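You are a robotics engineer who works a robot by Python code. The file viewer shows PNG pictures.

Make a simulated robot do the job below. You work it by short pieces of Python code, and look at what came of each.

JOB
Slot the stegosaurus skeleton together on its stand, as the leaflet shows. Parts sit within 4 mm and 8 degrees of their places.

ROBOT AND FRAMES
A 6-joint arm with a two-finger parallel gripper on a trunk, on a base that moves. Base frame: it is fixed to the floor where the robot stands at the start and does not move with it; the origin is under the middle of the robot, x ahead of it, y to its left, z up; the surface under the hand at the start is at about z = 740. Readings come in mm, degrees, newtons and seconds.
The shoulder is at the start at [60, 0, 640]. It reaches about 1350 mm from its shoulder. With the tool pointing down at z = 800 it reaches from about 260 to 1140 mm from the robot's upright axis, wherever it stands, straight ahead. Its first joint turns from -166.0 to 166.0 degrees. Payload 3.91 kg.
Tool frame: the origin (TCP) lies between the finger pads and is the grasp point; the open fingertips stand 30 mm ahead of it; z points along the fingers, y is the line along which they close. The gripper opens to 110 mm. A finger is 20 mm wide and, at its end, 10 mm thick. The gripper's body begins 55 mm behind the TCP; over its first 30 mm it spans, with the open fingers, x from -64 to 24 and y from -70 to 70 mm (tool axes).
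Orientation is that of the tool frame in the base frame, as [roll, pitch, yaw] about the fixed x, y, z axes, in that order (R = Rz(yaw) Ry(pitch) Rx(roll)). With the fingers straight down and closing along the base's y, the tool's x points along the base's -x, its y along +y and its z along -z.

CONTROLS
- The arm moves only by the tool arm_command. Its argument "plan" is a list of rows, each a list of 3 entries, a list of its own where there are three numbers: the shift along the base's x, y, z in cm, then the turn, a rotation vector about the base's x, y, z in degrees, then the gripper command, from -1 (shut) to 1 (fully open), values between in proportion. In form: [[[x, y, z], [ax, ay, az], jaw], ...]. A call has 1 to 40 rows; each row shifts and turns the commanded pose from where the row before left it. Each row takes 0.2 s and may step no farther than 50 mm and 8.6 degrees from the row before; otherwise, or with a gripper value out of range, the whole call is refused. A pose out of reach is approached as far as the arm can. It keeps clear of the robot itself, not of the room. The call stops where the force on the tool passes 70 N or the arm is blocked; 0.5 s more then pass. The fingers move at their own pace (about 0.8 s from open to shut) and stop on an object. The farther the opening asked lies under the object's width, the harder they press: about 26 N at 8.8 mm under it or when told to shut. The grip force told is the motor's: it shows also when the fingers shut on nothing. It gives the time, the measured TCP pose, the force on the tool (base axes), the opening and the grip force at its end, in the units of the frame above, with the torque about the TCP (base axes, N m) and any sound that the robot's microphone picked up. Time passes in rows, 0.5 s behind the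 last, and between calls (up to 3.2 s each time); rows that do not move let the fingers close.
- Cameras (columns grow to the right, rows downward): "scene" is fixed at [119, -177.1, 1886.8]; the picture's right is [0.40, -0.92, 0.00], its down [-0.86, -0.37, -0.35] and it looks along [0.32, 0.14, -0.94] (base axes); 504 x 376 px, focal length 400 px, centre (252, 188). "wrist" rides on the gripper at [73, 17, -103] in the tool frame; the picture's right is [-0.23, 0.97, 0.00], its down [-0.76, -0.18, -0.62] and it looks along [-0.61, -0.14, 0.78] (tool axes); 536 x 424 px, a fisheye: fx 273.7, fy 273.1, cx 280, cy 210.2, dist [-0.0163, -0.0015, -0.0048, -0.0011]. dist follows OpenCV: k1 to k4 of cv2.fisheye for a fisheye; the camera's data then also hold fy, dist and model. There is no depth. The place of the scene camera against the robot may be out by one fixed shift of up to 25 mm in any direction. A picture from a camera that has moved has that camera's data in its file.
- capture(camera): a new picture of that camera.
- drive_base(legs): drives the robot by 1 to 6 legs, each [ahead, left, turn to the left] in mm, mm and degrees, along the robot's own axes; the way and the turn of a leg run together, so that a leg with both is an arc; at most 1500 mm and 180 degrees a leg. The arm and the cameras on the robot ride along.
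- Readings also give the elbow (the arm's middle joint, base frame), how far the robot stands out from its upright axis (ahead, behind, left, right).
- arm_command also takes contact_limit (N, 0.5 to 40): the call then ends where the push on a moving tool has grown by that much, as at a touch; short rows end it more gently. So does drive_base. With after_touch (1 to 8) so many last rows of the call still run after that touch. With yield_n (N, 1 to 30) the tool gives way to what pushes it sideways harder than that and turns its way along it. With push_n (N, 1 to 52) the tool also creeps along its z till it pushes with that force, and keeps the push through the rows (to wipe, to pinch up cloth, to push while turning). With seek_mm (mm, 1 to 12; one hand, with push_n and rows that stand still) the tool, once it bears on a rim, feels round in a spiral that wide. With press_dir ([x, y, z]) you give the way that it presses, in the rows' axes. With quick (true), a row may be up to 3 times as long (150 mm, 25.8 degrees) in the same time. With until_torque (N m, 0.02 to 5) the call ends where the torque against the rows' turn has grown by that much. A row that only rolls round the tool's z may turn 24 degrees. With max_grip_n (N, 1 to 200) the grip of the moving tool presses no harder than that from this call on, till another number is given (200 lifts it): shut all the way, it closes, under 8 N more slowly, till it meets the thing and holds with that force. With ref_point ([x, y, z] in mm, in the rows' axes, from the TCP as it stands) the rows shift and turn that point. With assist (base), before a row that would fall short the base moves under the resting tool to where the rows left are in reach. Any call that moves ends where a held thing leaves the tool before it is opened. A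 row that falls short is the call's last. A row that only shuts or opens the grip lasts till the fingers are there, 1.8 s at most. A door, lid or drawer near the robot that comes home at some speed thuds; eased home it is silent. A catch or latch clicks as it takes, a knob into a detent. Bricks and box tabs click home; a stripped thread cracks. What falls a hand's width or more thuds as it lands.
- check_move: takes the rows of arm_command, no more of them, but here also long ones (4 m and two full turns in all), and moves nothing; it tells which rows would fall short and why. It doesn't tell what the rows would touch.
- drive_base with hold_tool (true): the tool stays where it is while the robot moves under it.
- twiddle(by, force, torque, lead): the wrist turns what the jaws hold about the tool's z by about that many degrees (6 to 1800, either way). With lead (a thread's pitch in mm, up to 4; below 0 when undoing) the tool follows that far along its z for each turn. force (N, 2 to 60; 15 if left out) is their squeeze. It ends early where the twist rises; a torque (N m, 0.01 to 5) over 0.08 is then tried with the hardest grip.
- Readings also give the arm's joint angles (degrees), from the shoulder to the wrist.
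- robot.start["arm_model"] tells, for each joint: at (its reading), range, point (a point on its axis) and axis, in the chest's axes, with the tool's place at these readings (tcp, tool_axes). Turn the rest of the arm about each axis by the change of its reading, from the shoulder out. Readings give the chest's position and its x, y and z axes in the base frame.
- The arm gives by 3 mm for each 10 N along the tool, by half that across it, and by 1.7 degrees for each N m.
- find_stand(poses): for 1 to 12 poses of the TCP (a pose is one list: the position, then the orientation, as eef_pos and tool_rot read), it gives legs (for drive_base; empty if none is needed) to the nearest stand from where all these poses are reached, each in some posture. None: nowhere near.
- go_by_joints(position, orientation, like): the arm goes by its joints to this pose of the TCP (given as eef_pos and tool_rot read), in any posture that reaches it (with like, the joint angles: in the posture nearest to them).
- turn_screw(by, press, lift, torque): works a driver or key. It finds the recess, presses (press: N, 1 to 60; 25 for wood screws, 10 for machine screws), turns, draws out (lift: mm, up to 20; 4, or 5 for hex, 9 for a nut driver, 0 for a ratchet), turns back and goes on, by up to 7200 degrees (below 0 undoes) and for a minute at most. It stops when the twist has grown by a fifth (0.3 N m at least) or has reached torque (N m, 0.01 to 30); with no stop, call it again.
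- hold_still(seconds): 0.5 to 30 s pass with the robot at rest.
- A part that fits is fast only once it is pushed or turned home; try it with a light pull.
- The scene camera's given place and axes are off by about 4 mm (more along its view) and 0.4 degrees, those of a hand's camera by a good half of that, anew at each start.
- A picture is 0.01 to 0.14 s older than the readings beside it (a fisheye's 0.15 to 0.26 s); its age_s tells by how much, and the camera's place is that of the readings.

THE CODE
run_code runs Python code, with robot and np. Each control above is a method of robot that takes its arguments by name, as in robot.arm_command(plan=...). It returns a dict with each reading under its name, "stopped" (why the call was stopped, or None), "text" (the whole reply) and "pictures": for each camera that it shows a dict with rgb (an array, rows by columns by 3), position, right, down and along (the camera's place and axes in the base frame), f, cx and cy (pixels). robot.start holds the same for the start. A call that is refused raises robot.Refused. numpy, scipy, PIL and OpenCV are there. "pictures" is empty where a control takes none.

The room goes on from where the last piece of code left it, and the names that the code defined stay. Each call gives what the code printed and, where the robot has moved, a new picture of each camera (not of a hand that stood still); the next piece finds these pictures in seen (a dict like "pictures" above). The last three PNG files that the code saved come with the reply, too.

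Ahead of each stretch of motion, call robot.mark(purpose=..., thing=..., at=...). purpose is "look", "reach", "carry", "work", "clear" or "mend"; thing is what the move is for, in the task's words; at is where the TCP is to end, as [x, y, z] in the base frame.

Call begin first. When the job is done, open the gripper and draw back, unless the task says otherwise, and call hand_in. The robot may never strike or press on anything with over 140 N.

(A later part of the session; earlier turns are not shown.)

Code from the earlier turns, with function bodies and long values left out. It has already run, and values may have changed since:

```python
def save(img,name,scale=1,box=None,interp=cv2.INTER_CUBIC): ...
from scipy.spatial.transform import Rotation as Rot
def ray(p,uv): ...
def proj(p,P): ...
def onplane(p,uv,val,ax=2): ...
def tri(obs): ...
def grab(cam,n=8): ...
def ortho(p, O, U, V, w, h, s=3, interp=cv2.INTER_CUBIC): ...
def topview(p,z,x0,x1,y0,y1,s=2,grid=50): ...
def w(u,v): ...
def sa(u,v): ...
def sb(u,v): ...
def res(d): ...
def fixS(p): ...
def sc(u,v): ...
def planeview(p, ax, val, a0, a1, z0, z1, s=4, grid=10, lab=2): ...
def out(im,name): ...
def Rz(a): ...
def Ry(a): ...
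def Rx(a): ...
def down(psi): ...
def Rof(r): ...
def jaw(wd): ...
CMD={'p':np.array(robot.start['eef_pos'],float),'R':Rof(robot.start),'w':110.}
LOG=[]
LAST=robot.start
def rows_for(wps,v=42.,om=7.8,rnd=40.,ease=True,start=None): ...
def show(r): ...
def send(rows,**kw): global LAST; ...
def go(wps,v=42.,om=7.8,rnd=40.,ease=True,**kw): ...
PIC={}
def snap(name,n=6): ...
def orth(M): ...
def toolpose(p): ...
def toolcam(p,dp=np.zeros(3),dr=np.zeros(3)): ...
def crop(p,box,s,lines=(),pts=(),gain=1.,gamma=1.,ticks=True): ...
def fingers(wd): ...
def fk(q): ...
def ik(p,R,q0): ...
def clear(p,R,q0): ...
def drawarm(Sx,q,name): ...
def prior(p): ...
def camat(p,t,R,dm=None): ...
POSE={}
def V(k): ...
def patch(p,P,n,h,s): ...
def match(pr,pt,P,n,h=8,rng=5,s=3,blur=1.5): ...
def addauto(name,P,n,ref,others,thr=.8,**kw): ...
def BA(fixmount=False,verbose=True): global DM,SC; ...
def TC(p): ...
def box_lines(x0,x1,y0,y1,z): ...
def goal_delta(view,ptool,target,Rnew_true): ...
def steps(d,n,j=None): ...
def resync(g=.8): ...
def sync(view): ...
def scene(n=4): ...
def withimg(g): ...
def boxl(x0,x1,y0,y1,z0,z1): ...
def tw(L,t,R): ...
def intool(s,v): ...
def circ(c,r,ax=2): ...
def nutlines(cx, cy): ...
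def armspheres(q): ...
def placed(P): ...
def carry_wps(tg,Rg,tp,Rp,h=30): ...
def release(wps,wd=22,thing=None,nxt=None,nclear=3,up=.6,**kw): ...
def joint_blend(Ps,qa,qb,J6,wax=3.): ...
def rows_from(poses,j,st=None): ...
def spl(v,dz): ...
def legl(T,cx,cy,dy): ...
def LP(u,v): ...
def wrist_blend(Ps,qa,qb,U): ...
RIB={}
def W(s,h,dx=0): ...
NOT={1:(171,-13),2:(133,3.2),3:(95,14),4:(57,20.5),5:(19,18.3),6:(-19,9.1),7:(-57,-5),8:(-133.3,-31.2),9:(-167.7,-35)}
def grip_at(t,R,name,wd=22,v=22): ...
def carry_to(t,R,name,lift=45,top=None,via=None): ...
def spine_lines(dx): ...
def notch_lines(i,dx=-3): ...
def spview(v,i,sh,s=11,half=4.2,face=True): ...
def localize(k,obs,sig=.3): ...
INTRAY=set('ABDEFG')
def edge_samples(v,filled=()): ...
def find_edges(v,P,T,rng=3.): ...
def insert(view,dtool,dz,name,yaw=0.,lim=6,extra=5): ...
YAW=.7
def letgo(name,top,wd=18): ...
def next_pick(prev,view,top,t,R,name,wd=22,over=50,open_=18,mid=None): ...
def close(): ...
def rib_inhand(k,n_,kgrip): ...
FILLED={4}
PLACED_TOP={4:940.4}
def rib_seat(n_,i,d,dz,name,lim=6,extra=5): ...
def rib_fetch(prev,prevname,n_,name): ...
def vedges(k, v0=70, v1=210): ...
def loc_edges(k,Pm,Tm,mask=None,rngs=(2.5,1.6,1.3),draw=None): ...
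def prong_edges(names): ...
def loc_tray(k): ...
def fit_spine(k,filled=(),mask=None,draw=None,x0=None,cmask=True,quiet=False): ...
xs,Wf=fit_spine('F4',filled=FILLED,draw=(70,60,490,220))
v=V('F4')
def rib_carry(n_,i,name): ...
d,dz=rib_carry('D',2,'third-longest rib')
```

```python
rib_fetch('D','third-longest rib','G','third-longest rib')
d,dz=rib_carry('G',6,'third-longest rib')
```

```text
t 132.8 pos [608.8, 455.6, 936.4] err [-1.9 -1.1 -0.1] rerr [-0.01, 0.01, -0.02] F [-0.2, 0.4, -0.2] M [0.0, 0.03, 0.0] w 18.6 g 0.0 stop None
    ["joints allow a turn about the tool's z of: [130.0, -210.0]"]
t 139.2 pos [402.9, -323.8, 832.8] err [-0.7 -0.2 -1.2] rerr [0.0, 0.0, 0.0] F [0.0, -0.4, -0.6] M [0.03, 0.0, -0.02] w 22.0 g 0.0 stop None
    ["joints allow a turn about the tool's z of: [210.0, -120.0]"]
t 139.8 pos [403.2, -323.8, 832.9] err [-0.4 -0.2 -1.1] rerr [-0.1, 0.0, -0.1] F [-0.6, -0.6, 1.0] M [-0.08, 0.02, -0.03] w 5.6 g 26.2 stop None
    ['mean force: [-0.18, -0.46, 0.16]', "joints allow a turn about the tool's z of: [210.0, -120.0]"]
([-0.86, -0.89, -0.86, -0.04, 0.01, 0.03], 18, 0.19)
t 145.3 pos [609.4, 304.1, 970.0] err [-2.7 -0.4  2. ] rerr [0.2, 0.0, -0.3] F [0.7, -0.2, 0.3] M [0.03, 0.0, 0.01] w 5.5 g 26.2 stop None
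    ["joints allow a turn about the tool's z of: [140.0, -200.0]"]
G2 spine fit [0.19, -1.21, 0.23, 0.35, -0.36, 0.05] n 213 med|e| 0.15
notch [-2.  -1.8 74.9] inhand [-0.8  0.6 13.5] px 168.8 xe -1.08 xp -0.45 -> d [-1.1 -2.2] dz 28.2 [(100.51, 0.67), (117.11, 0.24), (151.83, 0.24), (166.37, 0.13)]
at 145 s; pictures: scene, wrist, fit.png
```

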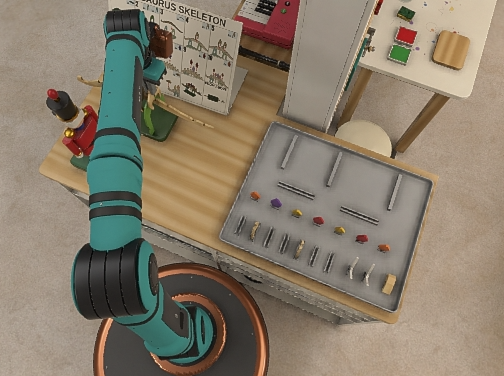

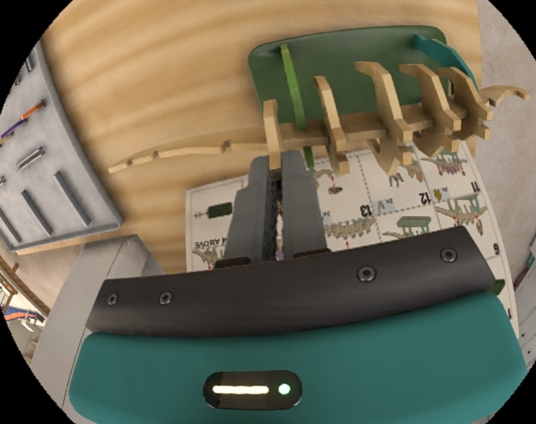

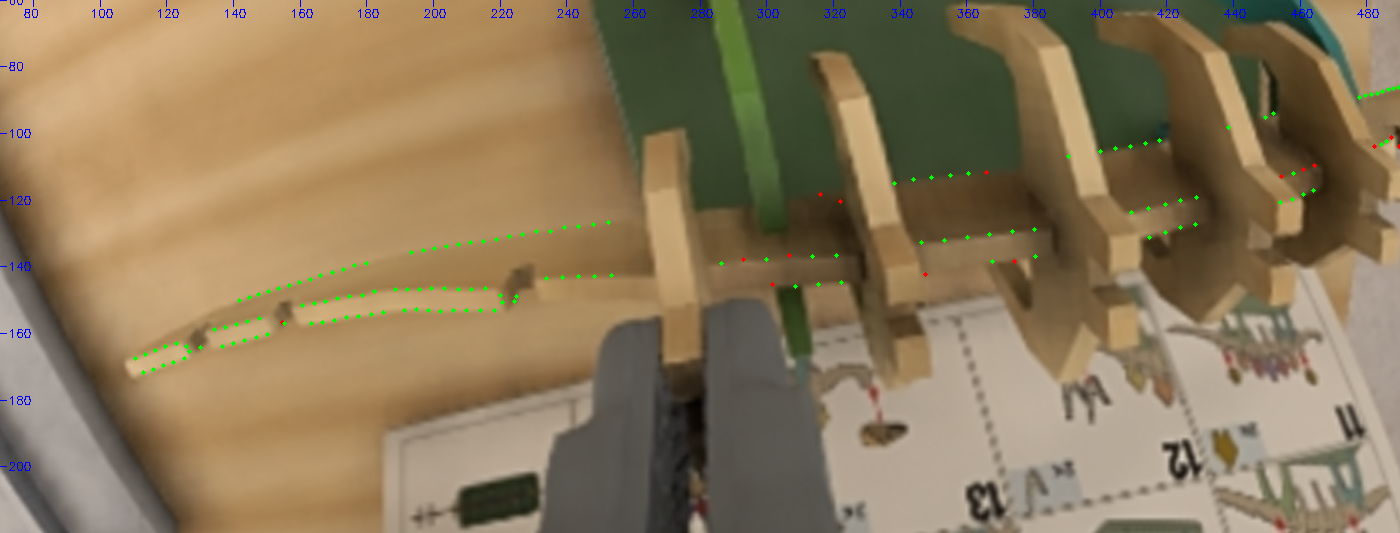

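```python
print(V('G2')['t']-PIC['G2']['cmd']['p'])
rib_seat('G',6,np.array([-.8,-2.0]),dz-.8,'third-longest rib',lim=3.5,extra=0)
```

```text
[-1.9  0.3  2.1]
t 147.5 pos [611.9, 302.5, 950.8] err [0. 0. 0.] rerr [-0.09, 0.04, -0.02] F [-1.2, -0.4, 3.0] M [-0.05, 0.03, -0.02] w 5.5 g 25.7 stop stopped in row 8: the force on the tool changed by as much as was asked; the commanded pose now lies on the row's line, as far along as the tool got
    ["joints allow a turn about the tool's z of: [140.0, -200.0]", "stopped in row 8: the force on the tool changed by as much as was asked; the commanded pose now lies on the row's line, as far along as the tool got"]
went down 19.3 of 27.4
G3 spine fit [1.73, 2.64, 0.26, 0.86, -0.4, -0.68] n 161 med|e| 0.24
notch in tool [-1.1  4.  57. ] expected -1.61 0.45 47.0 edge px 168.8
at 148 s; pictures: scene, wrist, fit.png
```

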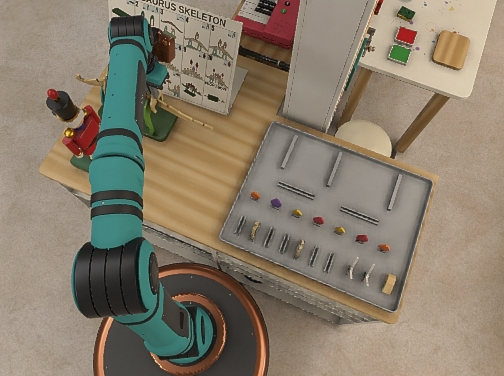

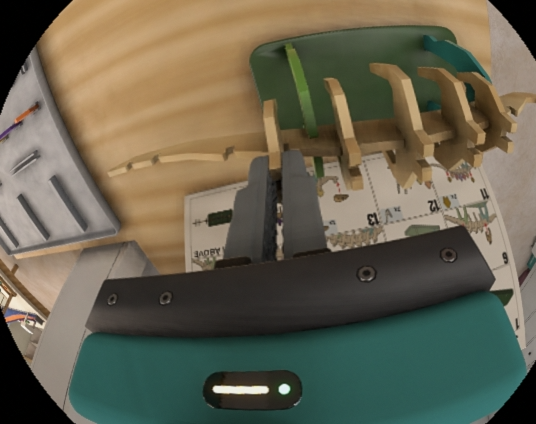

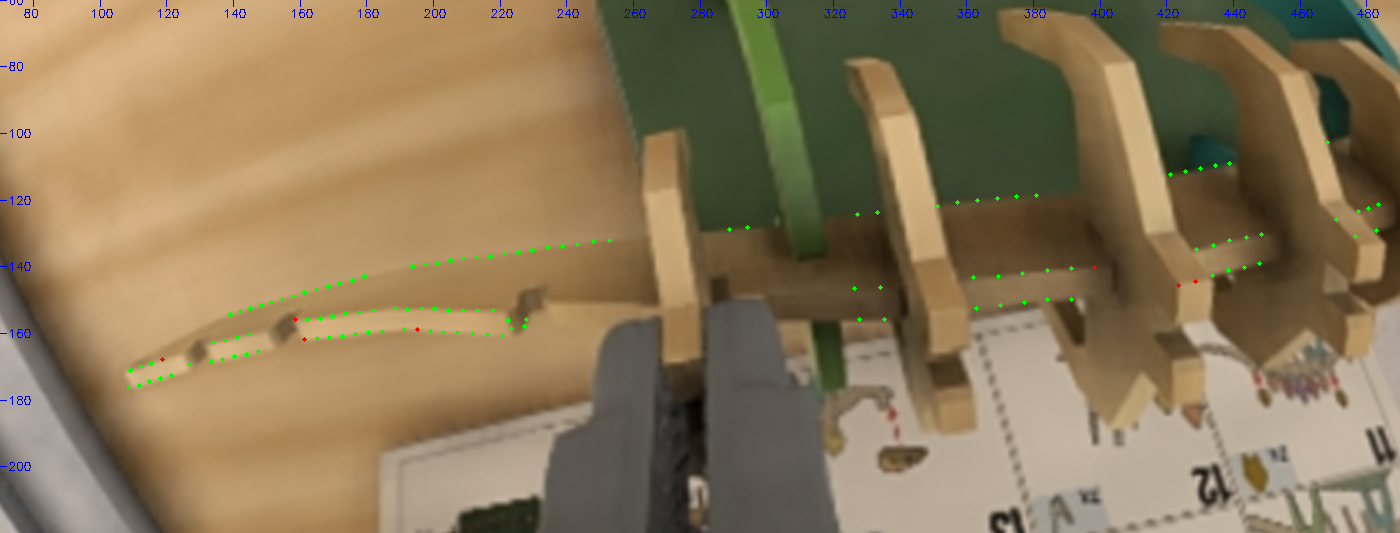

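```python
sync('G3');robot.mark(purpose='mend',thing='third-longest rib',at=[611.5,304.5,953])
r=send(steps([-.3,2.0,2.2],2))
snap('G4',4);xs,Wf=fit_spine('G4',filled=FILLED,draw=(70,60,490,220),x0=[1,1.5,0,0,0,0]);v=V('G4')
print('notch in tool',(v['R'].T@(Wf(*NOT[6])-v['t'])).round(2))
out(np.concatenate([crop(V(k),(205,120,330,180),10,gamma=.8) for k in['G2','G4']]),'a.png')
```

```text
t 148.2 pos [612.7, 303.5, 953.0] err [ 1.2 -1.3 -0.8] rerr [-0.04, -0.01, -0.01] F [-0.8, -0.2, -0.5] M [-0.01, -0.02, -0.01] w 5.5 g 25.6 stop None
    ["joints allow a turn about the tool's z of: [140.0, -200.0]"]
G4 spine fit [1.71, 1.93, 0.61, 0.18, -0.33, 0.27] n 201 med|e| 0.16
notch in tool [-1.1  2.7 57.3]
at 148 s; pictures: scene, wrist, fit.png, a.png
```

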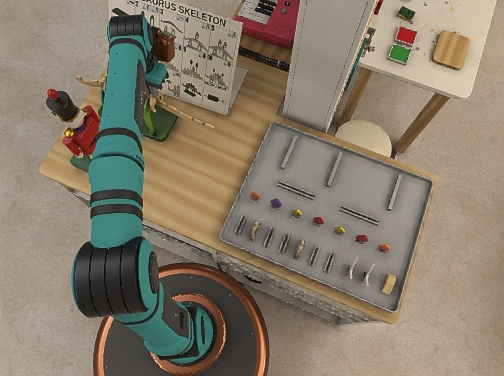

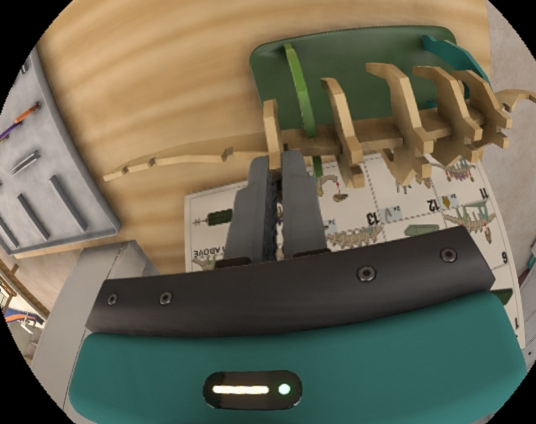

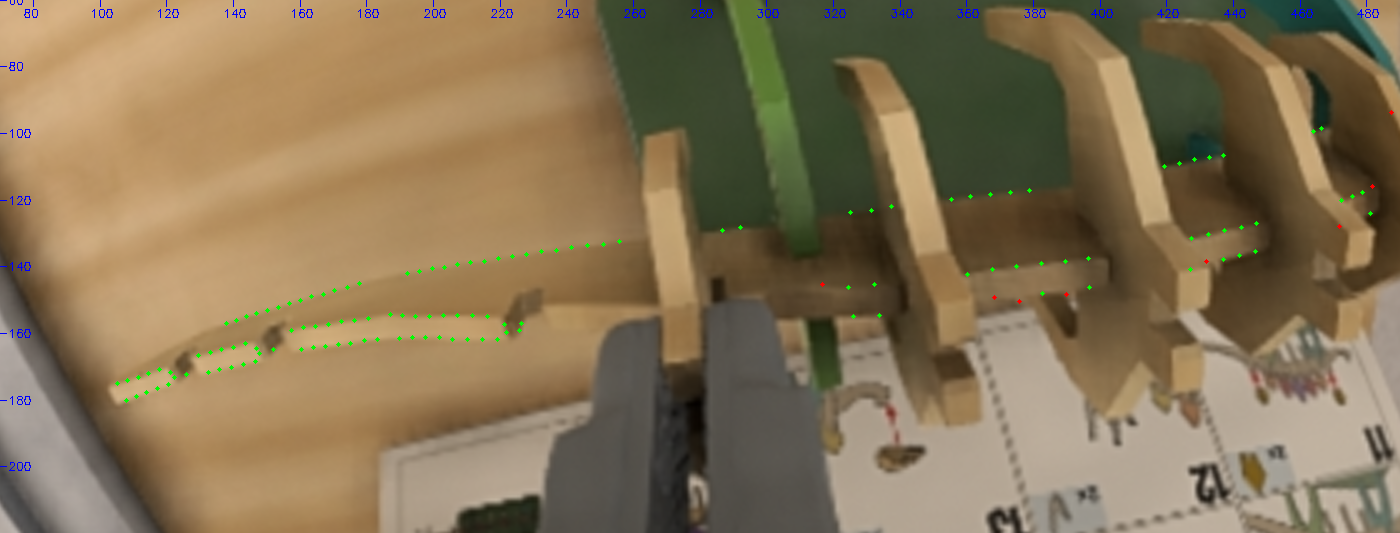

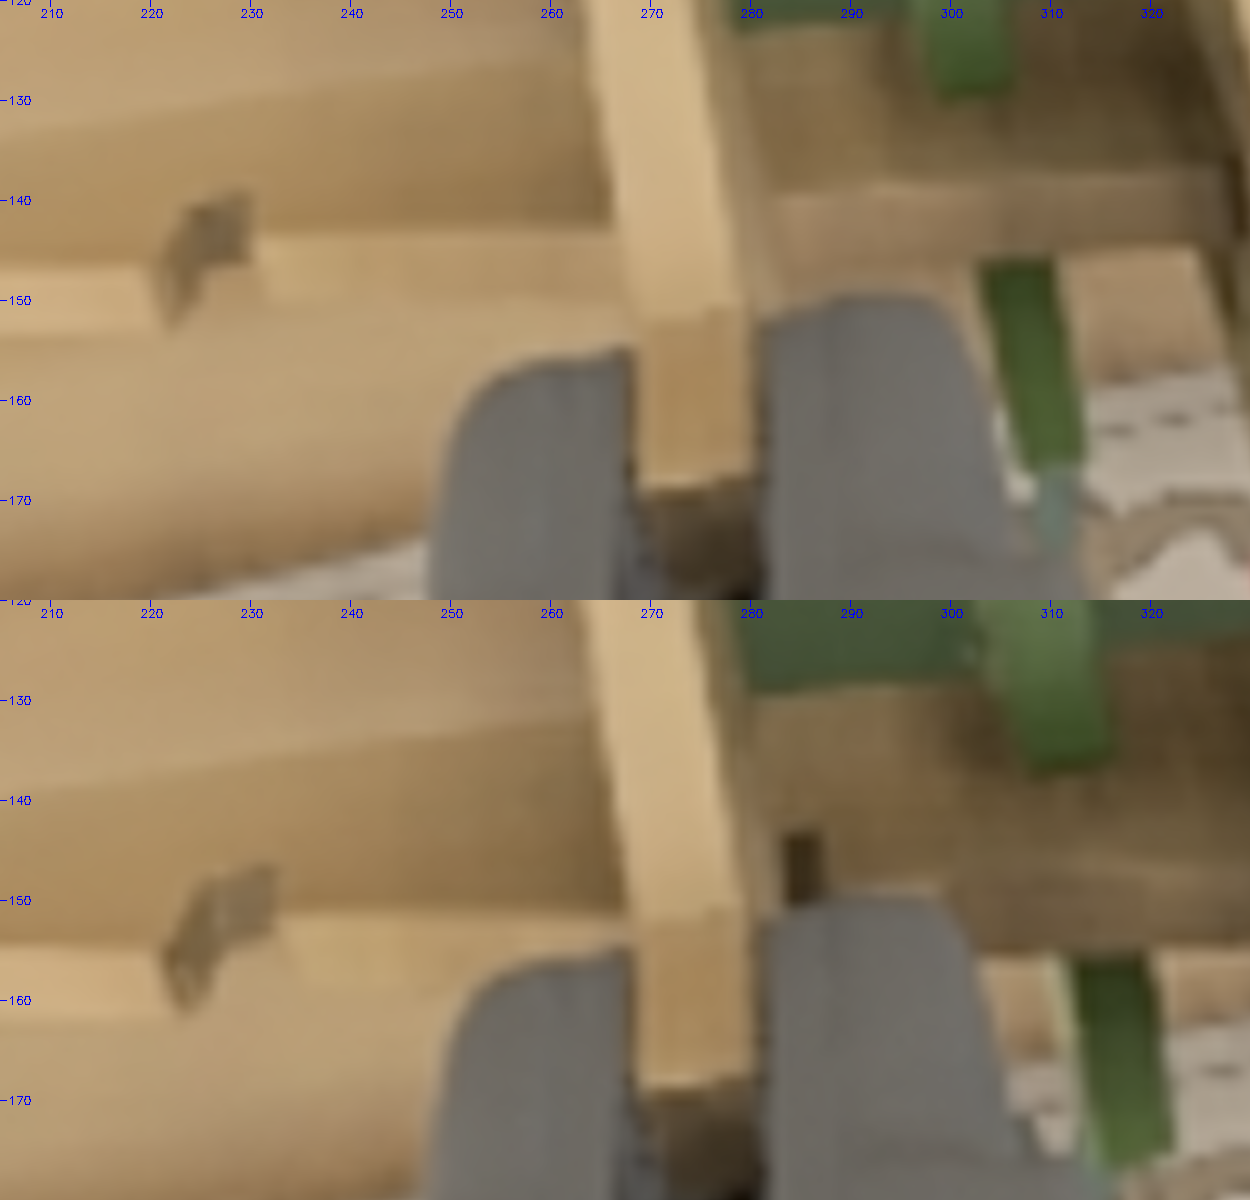

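```python
sync('G4')
r=send(steps([-.3,2.3,0],1)+steps([0,0,-10.6],5),contact_limit=3.5)
snap('G5',4);xs,Wf=fit_spine('G5',filled=FILLED,draw=(70,60,490,220),x0=[1,1.5,0,0,0,0]);v=V('G5')
print('notch in tool',(v['R'].T@(Wf(*NOT[6])-v['t'])).round(2))
```

```text
t 149.6 pos [610.7, 308.0, 952.1] err [0. 0. 0.] rerr [0.03, -0.0, -0.07] F [0.2, -0.4, 0.6] M [-0.02, 0.01, -0.01] w 5.5 g 25.7 stop stopped in row 4: the force on the tool changed by as much as was asked; the commanded pose now lies on the row's line, as far along as the tool got
    ["joints allow a turn about the tool's z of: [140.0, -200.0]", "stopped in row 4: the force on the tool changed by as much as was asked; the commanded pose now lies on the row's line, as far along as the tool got"]
G5 spine fit [0.13, 1.75, 0.02, 0.22, -0.33, 0.26] n 197 med|e| 0.15
notch in tool [-1.5 -2.1 57.5]
at 150 s; pictures: scene, wrist, fit.png
```

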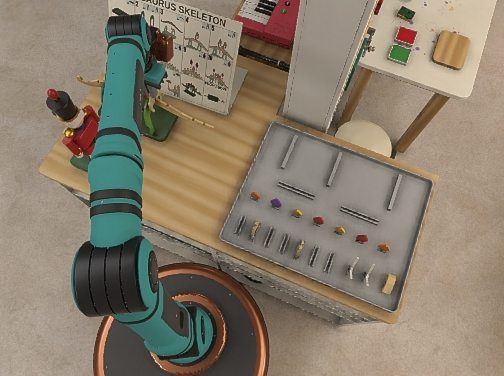

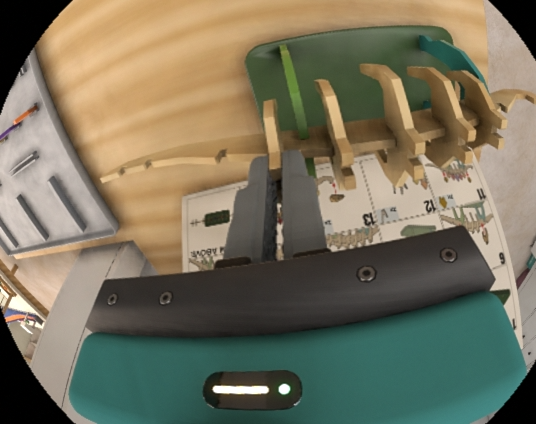

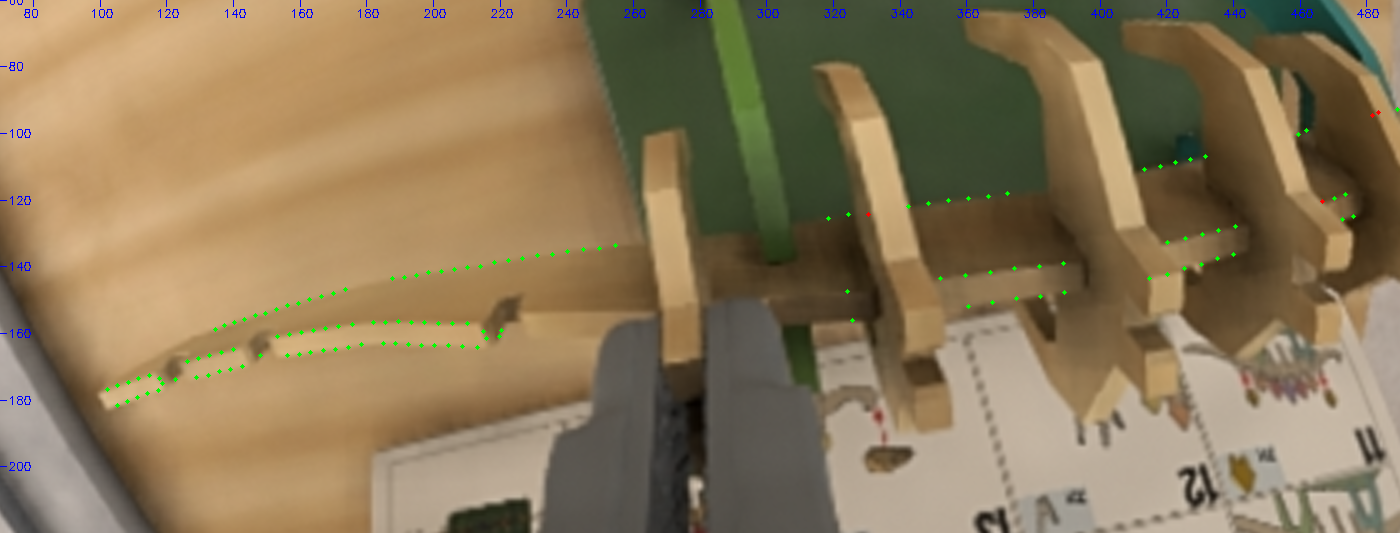

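```python
def fused(r): return np.array(r['eef_pos'],float)
def send(rows,**kw):
    global LAST
    for i in range(0,len(rows),40):
        part=rows[i:i+40]
        r=robot.arm_command(plan=part,**kw);LAST=r
        done=part
        if r['stopped'] is not None:
            import re
            m=re.search(r'row (\d+)',r['stopped']);done=part[:int(m.group(1))-1] if m else []
        for s,a,j in done:
            CMD['p']=CMD['p']+np.array(s)*10;CMD['R']=Rot.from_rotvec(a,degrees=True).as_matrix()@CMD['R']
        if r['stopped'] is not None or 'push_n' in kw: CMD['p'][2]=r['eef_pos'][2]-.25*max(0,r['wrist_force'][2])
        CMD['w']=(part[-1][2]+1)*55
        LOG.append((dict(p=CMD['p'].copy(),R=CMD['R'].copy(),w=CMD['w']),r));show(r)
        if r['stopped'] is not None: break
    return r
def sync(view,g=.25):
    v=V(view);CMD['p']=CMD['p']+g*(v['t']-CMD['p'])
    CMD['R']=Rot.from_rotvec(.5*Rot.from_matrix(v['R']@CMD['R'].T).as_rotvec()).as_matrix()@CMD['R']
def show(r):
    R=Rof(r);e=Rot.from_matrix(R@CMD['R'].T).as_rotvec(degrees=True)
    print('t',r['clock'],'pos',r['eef_pos'],'err',np.array(r['eef_pos'])-CMD['p'],'rerr',np.round(e,2).tolist(),'F',r['wrist_force'],'M',r['moment'],'w',r['width'],'g',r['grip_force'],'stop',(r['stopped'] or '')[:18])
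    ex=[l for l in r['text'].split('\n') if not any(l.startswith(k) for k in ['clock','eef_pos','tool_rot','wrist_force','moment','width','grip_force','joint angles','elbow','robot x','stands out','chest','joints allow','mean force']) and 'changed by as much' not in l]
    if ex: print('   ',ex)
CMD['p']=np.array([611.1,306.6,952.2])
r=send(steps([0,-1.2,.8],1)+steps([0,0,-11.4],6),contact_limit=3.5)
snap('G6',4);xs,Wf=fit_spine('G6',filled=FILLED,draw=(70,60,490,220),x0=[.5,1,0,0,0,0]);v=V('G6')
print('notch in tool',(v['R'].T@(Wf(*NOT[6])-v['t'])).round(2))
```

```text
t 151.7 pos [611.7, 305.6, 942.0] err [0.6 0.2 0.4] rerr [0.13, 0.0, -0.07] F [-0.4, -0.5, 1.2] M [-0.01, 0.04, 0.02] w 5.5 g 25.8 stop 
G6 spine fit [-0.0, 1.63, -0.59, 0.28, -0.36, 0.38] n 191 med|e| 0.16
notch in tool [-1.1 -0.  47.4]
at 152 s; pictures: scene, wrist, fit.png
```

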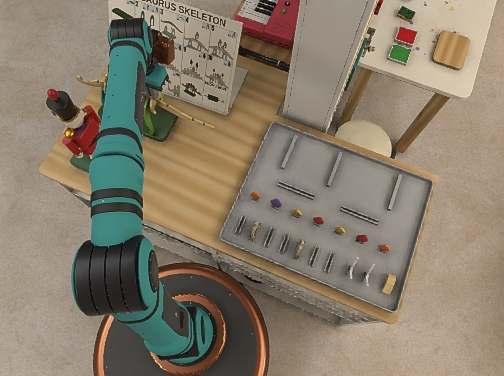

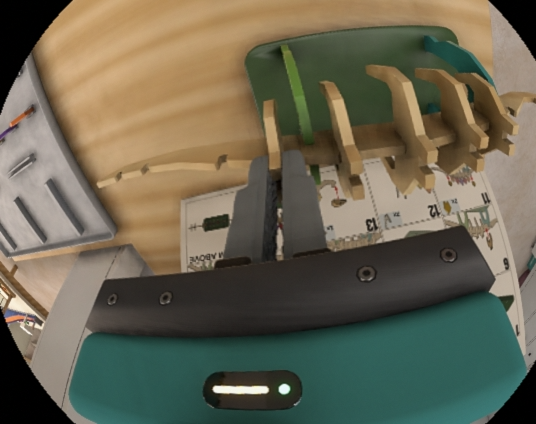

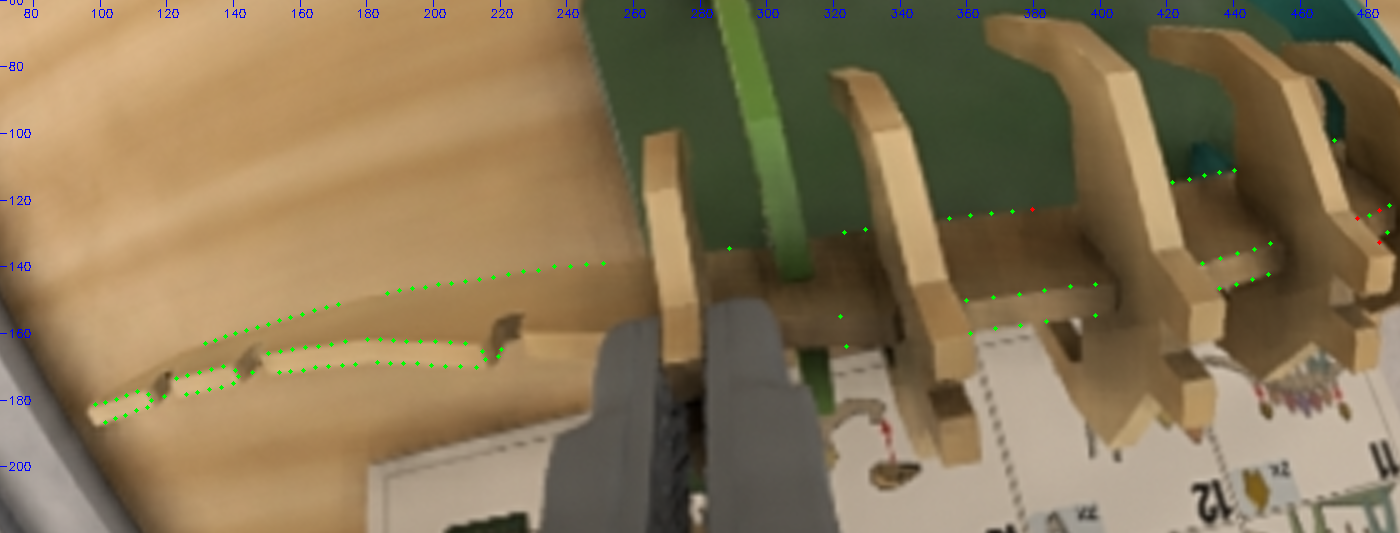

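```python
PIC['G3']=PIC['G6'];POSE.pop('G3',None)
def insert(view,dtool,dz,name,yaw=0.,lim=6,extra=5):
    v=V(view);sync(view);d=v['R']@np.array([dtool[0],dtool[1],0.]);d[2]=0
    tgt=v['t']+d-[0,0,dz];mv=tgt-CMD['p'];dz2=-mv[2];mv[2]=0
    z0=v['t'][2];robot.mark(purpose='carry',thing=name,at=[float(a) for a in tgt])
    j=jaw(CMD['w']);n=int(np.ceil((dz2-5)/3.6))
    rows=[[list(map(float,(mv+[0,0,-2])/10)),[0,0,float(yaw)],j]]+steps([0,0,-(dz2-5)],n)+steps([0,0,-(3+extra)],4 if extra>2 else 2)
    r=send(rows,contact_limit=lim)
    print('went down',round(z0-r['eef_pos'][2],1),'of',round(dz,1),'lateral',mv[:2].round(2))
    return r
def rib_fetch(prev,prevname,n_,name,h=15,open_=18):
    t=RIB[n_]+[0,0,h];top=max(z for j,z in PLACED_TOP.items())+30+14
    r=next_pick(prevname,prev+'3',top,t,down(0),name,over=55,open_=open_)
    assert r['stopped'] is None
def next_pick(prev,view,top,t,R,name,wd=22,over=50,open_=18,mid=None):
    sync(view)
    rows,st=letgo(prev,top,open_);r=send(rows)
    robot.mark(purpose='reach',thing=name,at=[float(a) for a in t]);c=CMD['p']
    w=[(np.array([c[0],c[1],top]),None,None)]
    w+=mid if mid is not None else [(np.array([590,c[1]-110,top+3]),None,wd)]
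    w+=[(t+[0,0,over+15],R,wd),(t+[0,0,over-25],None,None)]
    rows,ps=rows_for(w,rnd=28)
    rows=rows[:-2];last=ps[-3][0];rem=last[2]-t[2]
    tail=[(t+[0,0,rem*f],R) for f in(.58,.27,.08,0)]
    rows+=rows_from(tail,jaw(wd),st=dict(p=last,R=ps[-3][1]))
    r=send(rows)
    if r['stopped'] is None: resync(.2)
    return r
def rib_carry(n_,i,name,h=15,y0=0.):
    r=send(steps([0,0,0],1,-1));assert 4<r['width']<8,'no grip'
    INTRAY.discard(n_);snap(n_+'1',3);t_pr=prior(PIC[n_+'1'])[0];print(loc_tray(n_+'1'))
    foot=CMD['p'][2]-746
    ahead=[RIB[m][2] for m in INTRAY if RIB[m][1]>RIB[n_][1]]
    lift=max([812]+ahead)+12-746 if (ahead or RIB[n_][1]<-80) else 60
    tn=W(*NOT[i]);over=[z for j,z in PLACED_TOP.items() if j>i]+[W(*NOT[j])[2]+10 for j in NOT if j>=i]+[901 if i<6 else 0]
    top=max(max(over)+foot+20,tn[2]+47+25+25)
    r=carry_to(tn+[0,y0,32.5+h+25],down(YAW),name,lift=lift,top=top)
    assert r['stopped'] is None
    snap(n_+'2');xs,Wf=fit_spine(n_+'2',filled=FILLED,draw=(70,60,490,220),x0=[0,y0,0,0,0,0]);v=V(n_+'2')
    nt=v['R'].T@(Wf(*NOT[i])-v['t']);est,vv,x=rib_inhand(n_+'2',n_,n_+'1')
    dep=est[2]-.2 if (n_+'1') in POSE else est[2]-1.0
    xe=onplane(TC(PIC[n_+'2']),[(274.3,vv)],dep)[0][0]-10.2;xp=t_pr[0]-RIB[n_][0]-.5
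    xc=.7*xe+.3*xp;d=np.array([nt[0]-xc,nt[1]-.35]);dz=nt[2]-(dep+33.5)
    print('notch',nt.round(2),'inhand',est.round(2),'px',round(vv,1),'xe',round(xe,2),'xp',round(xp,2),'-> d',d.round(2),'dz',round(dz,1),vedges(n_+'2')[:4])
    return d,dz
rib_fetch('G','third-longest rib','B','shortest rib',h=17.5)
d,dz=rib_carry('B',1,'shortest rib',h=17.5,y0=1.)
v=V('B2');out(crop(v,(240,100,340,190),10,gamma=.9),'a.png')
```

```text
t 152.4 pos [611.6, 305.3, 941.8] err [ 0.4 -0.2 -0.4] rerr [-0.04, 0.12, -0.07] F [-0.3, -0.2, -0.6] M [0.02, -0.03, 0.0] w 18.2 g 0.1 stop 
t 157.3 pos [403.2, -93.9, 826.6] err [0.  0.3 1.4] rerr [-0.1, 0.1, 0.4] F [-0.8, -0.6, 0.6] M [-0.05, 0.0, 0.02] w 22.6 g 0.1 stop 
t 157.9 pos [402.9, -94.3, 826.8] err [-0.3 -0.1  1.3] rerr [-0.09, 0.09, 0.36] F [-0.9, 0.5, -0.7] M [-0.02, -0.04, -0.06] w 5.6 g 26.0 stop 
([-0.09, 0.78, -1.08, 0.06, -0.0, -0.01], 16, 0.12)
t 163.7 pos [609.2, 496.1, 948.1] err [-0.6  0.6 -0.3] rerr [-0.2, -0.0, 0.2] F [0.0, 0.4, -0.4] M [0.02, -0.02, 0.0] w 5.6 g 26.0 stop 
B2 spine fit [0.89, -0.49, 0.48, 0.23, -0.46, 0.37] n 131 med|e| 0.15
notch [-0.2 -1.8 74.8] inhand [ 0.2 -1.3 18.5] px 162.0 xe -0.19 xp -0.21 -> d [ 0.  -2.1] dz 23.0 [(104.29, 0.65), (162.07, 0.77), (167.0, 0.1), (172.65, 0.98)]
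at 164 s; pictures: scene, wrist, fit.png, a.png
```

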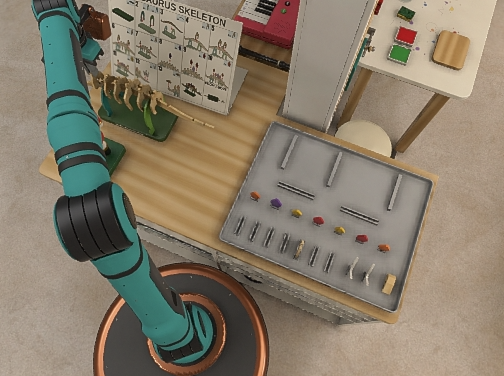

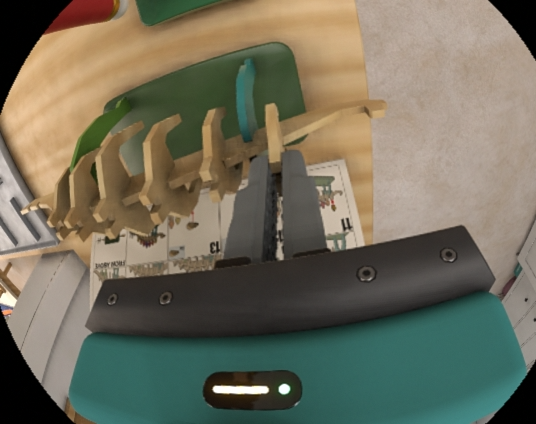

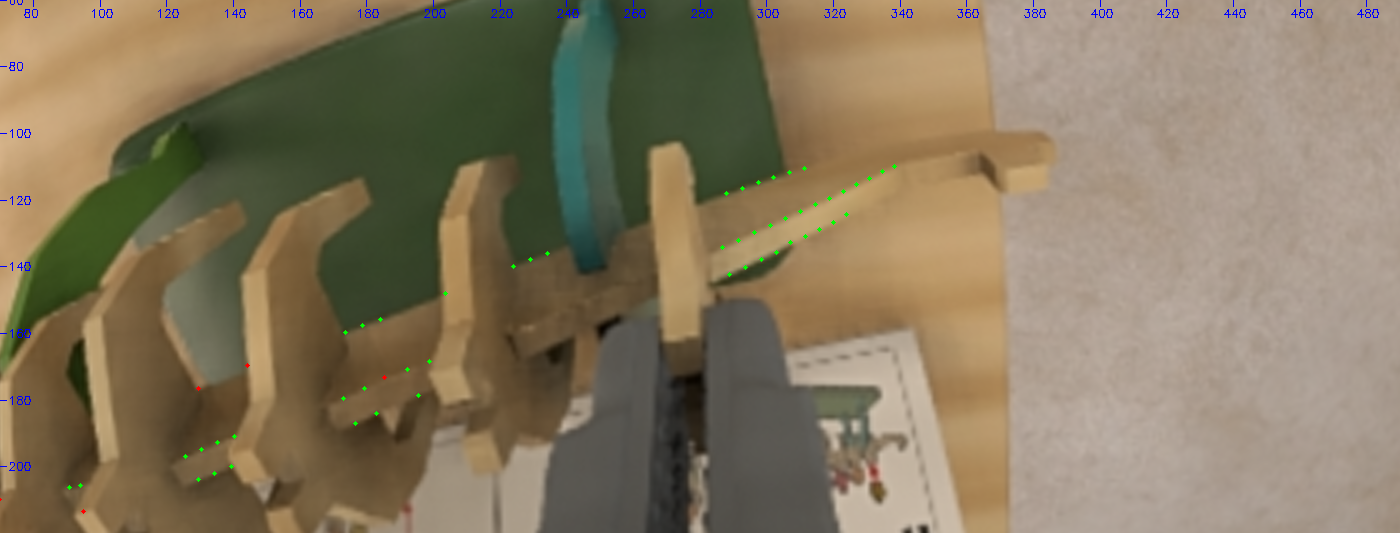

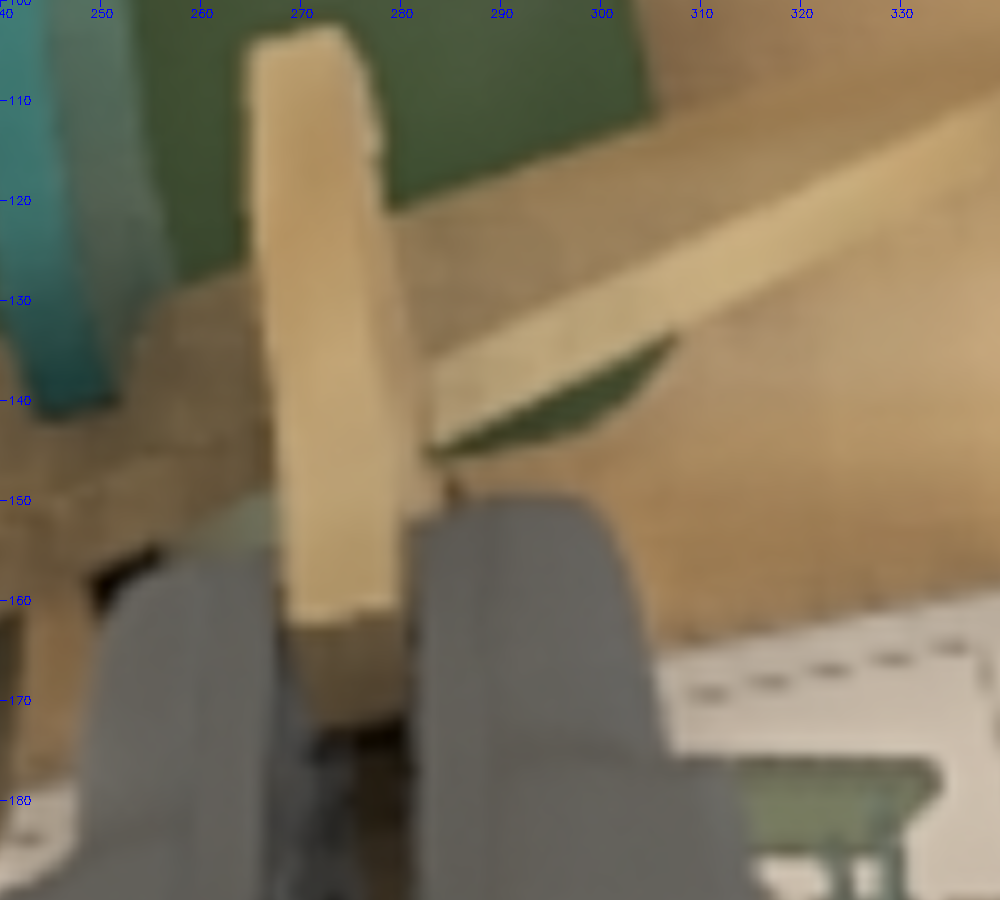

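```python
def peg_lines(Wf,s0,s1,h0,h1):
    return [[Wf(s0,h1,-3),Wf(s1,h1,-3),Wf(s1,h1,3),Wf(s0,h1,3),Wf(s0,h1,-3),Wf(s0,h0,-3),Wf(s0,h0,3),Wf(s0,h1,3)],[Wf(222.9,h0,-3),Wf(s0,h0,-3)],[Wf(222.9,h0,3),Wf(s0,h0,3)],[Wf(s1,h0,-3),Wf(258.9,h0,-3),Wf(258.9,h0,3)]]
def teal_lines(Wf): return [[Wf(149,-7,-13),Wf(149,-7,-5),Wf(155,-7,-5),Wf(155,-7,-13)],[Wf(155,-9,-3),Wf(155,-29,-3)]]
ims=[];ims2=[]
for k,fl in[('A2',{4}),('D2',{3,4,5}),('B2',FILLED)]:
    xs,Wf=fit_spine(k,filled=fl,x0=[0,0,0,0,0,0]);v=V(k);c=proj(v,Wf(245,-28)).astype(int)
    ims.append(crop(v,(c[0]-22,c[1]-16,c[0]+18,c[1]+16),12,peg_lines(Wf,239.9,251.9,-37.5,-23.5),gamma=1.2))
    c=proj(v,Wf(152,-10,-5)).astype(int);ims2.append(crop(v,(c[0]-20,c[1]-20,c[0]+20,c[1]+12),12,teal_lines(Wf),gamma=.8))
out(np.concatenate([np.concatenate(ims,1),np.concatenate(ims2,1)]),'a.png')
```

```text
A2 spine fit [0.33, 0.75, 0.9, 0.14, -0.24, 0.01] n 251 med|e| 0.15
D2 spine fit [0.83, -1.09, 0.02, 0.51, -0.49, 0.32] n 207 med|e| 0.17
B2 spine fit [0.89, -0.48, 0.47, 0.23, -0.47, 0.37] n 131 med|e| 0.16
at 164 s; pictures: a.png
```

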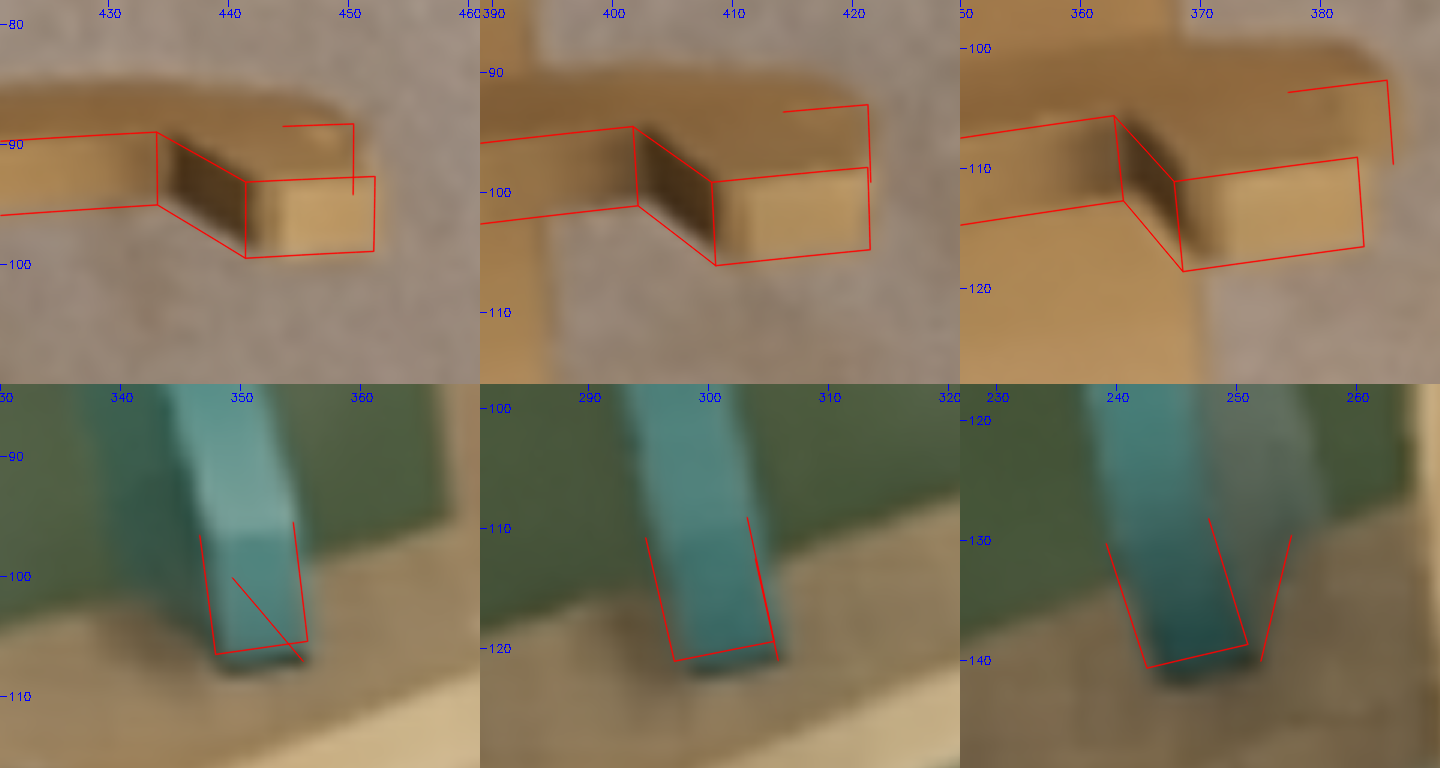

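```python
rib_seat('B',1,d,dz,'shortest rib',lim=4,extra=1)
```

```text
t 165.9 pos [608.9, 493.7, 925.5] err [-0.9 -0.3  0.4] rerr [-0.09, 0.03, 0.1] F [0.2, 0.2, -0.6] M [0.0, -0.03, 0.0] w 5.6 g 25.8 stop 
went down 23.6 of 23.0 lateral [-0.  -1.7]
B3 spine fit [-0.04, -0.4, -0.05, 0.44, -0.47, 0.58] n 133 med|e| 0.23
notch in tool [ 0.6  0.4 51.1] expected -0.59 0.45 52.0 edge px 162.0
at 166 s; pictures: scene, wrist, fit.png
```

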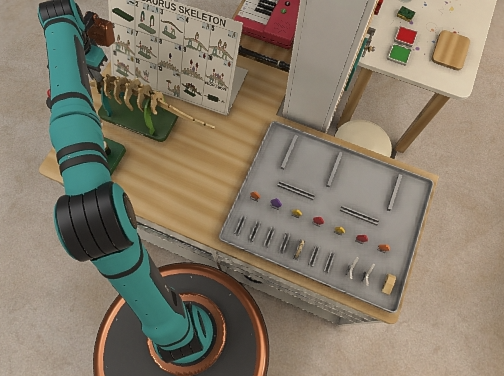

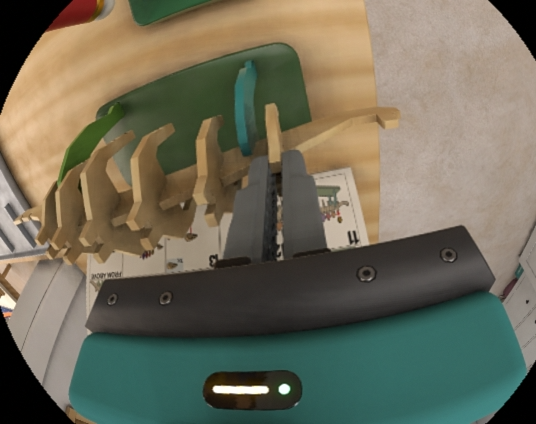

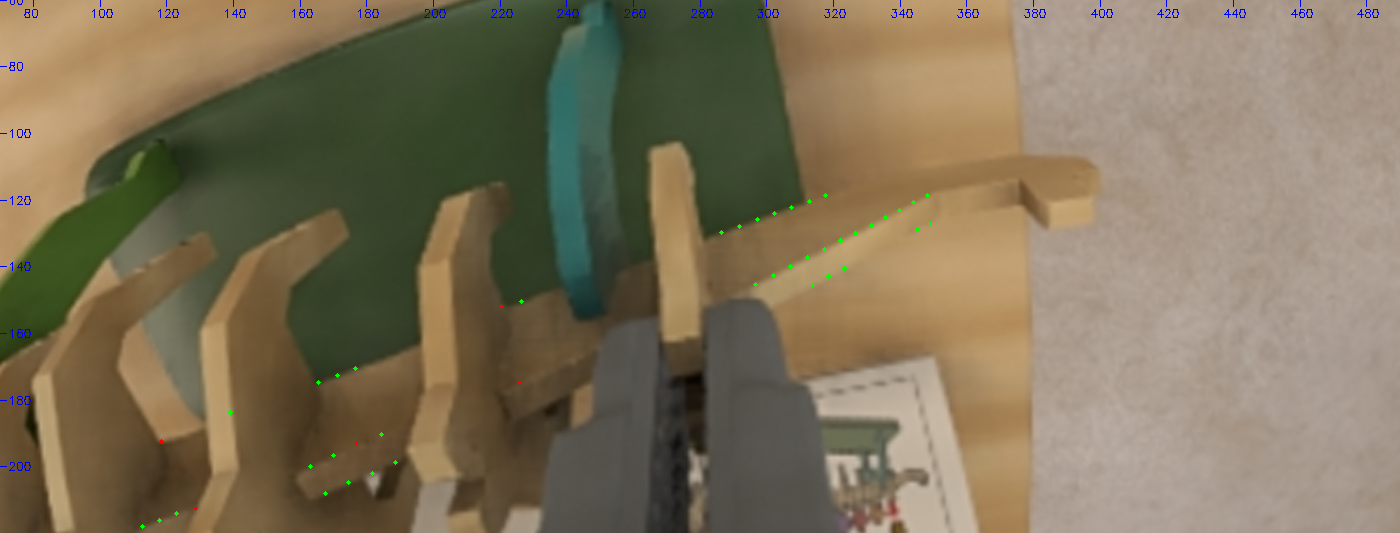

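```python
rib_fetch('B','shortest rib','E','shortest rib',h=17,open_=15)
d,dz=rib_carry('E',7,'shortest rib',h=17,y0=0.)
v=V('E2');out(crop(v,(200,100,340,190),10,gamma=.9),'a.png')
```

```text
t 166.4 pos [607.9, 492.8, 925.6] err [-1.7 -1.2 -0.1] rerr [-0.15, 0.03, 0.03] F [-0.2, -0.8, 1.5] M [-0.02, -0.01, -0.02] w 15.3 g 0.2 stop 
t 172.6 pos [403.9, -233.2, 825.8] err [ 0.1 -0.8  1.2] rerr [0.3, -0.1, -0.1] F [-0.5, 0.7, 0.7] M [-0.01, 0.01, 0.0] w 21.4 g 0.1 stop 
t 173.2 pos [403.5, -232.9, 825.7] err [-0.3 -0.4  0.9] rerr [0.27, -0.09, -0.09] F [-1.0, 0.6, 0.2] M [-0.01, 0.01, 0.0] w 5.5 g 25.7 stop 
None
t 178.1 pos [612.6, 265.6, 955.2] err [ 0.  -0.9 -0.7] rerr [0.4, -0.2, 0.0] F [-0.2, 0.2, 0.3] M [-0.04, -0.01, 0.01] w 5.5 g 25.6 stop 
E2 spine fit [0.95, -1.17, -0.51, 0.12, -0.4, 0.13] n 137 med|e| 0.18
notch [-0.4 -0.1 75.5] inhand [ 0.5  0.5 18.4] px 162.3 xe 0.14 xp -0.09 -> d [-0.5 -0.4] dz 24.6 [(162.45, 0.59), (168.07, 0.19), (173.43, 1.0), (176.28, 0.29)]
at 178 s; pictures: scene, wrist, fit.png, a.png
```

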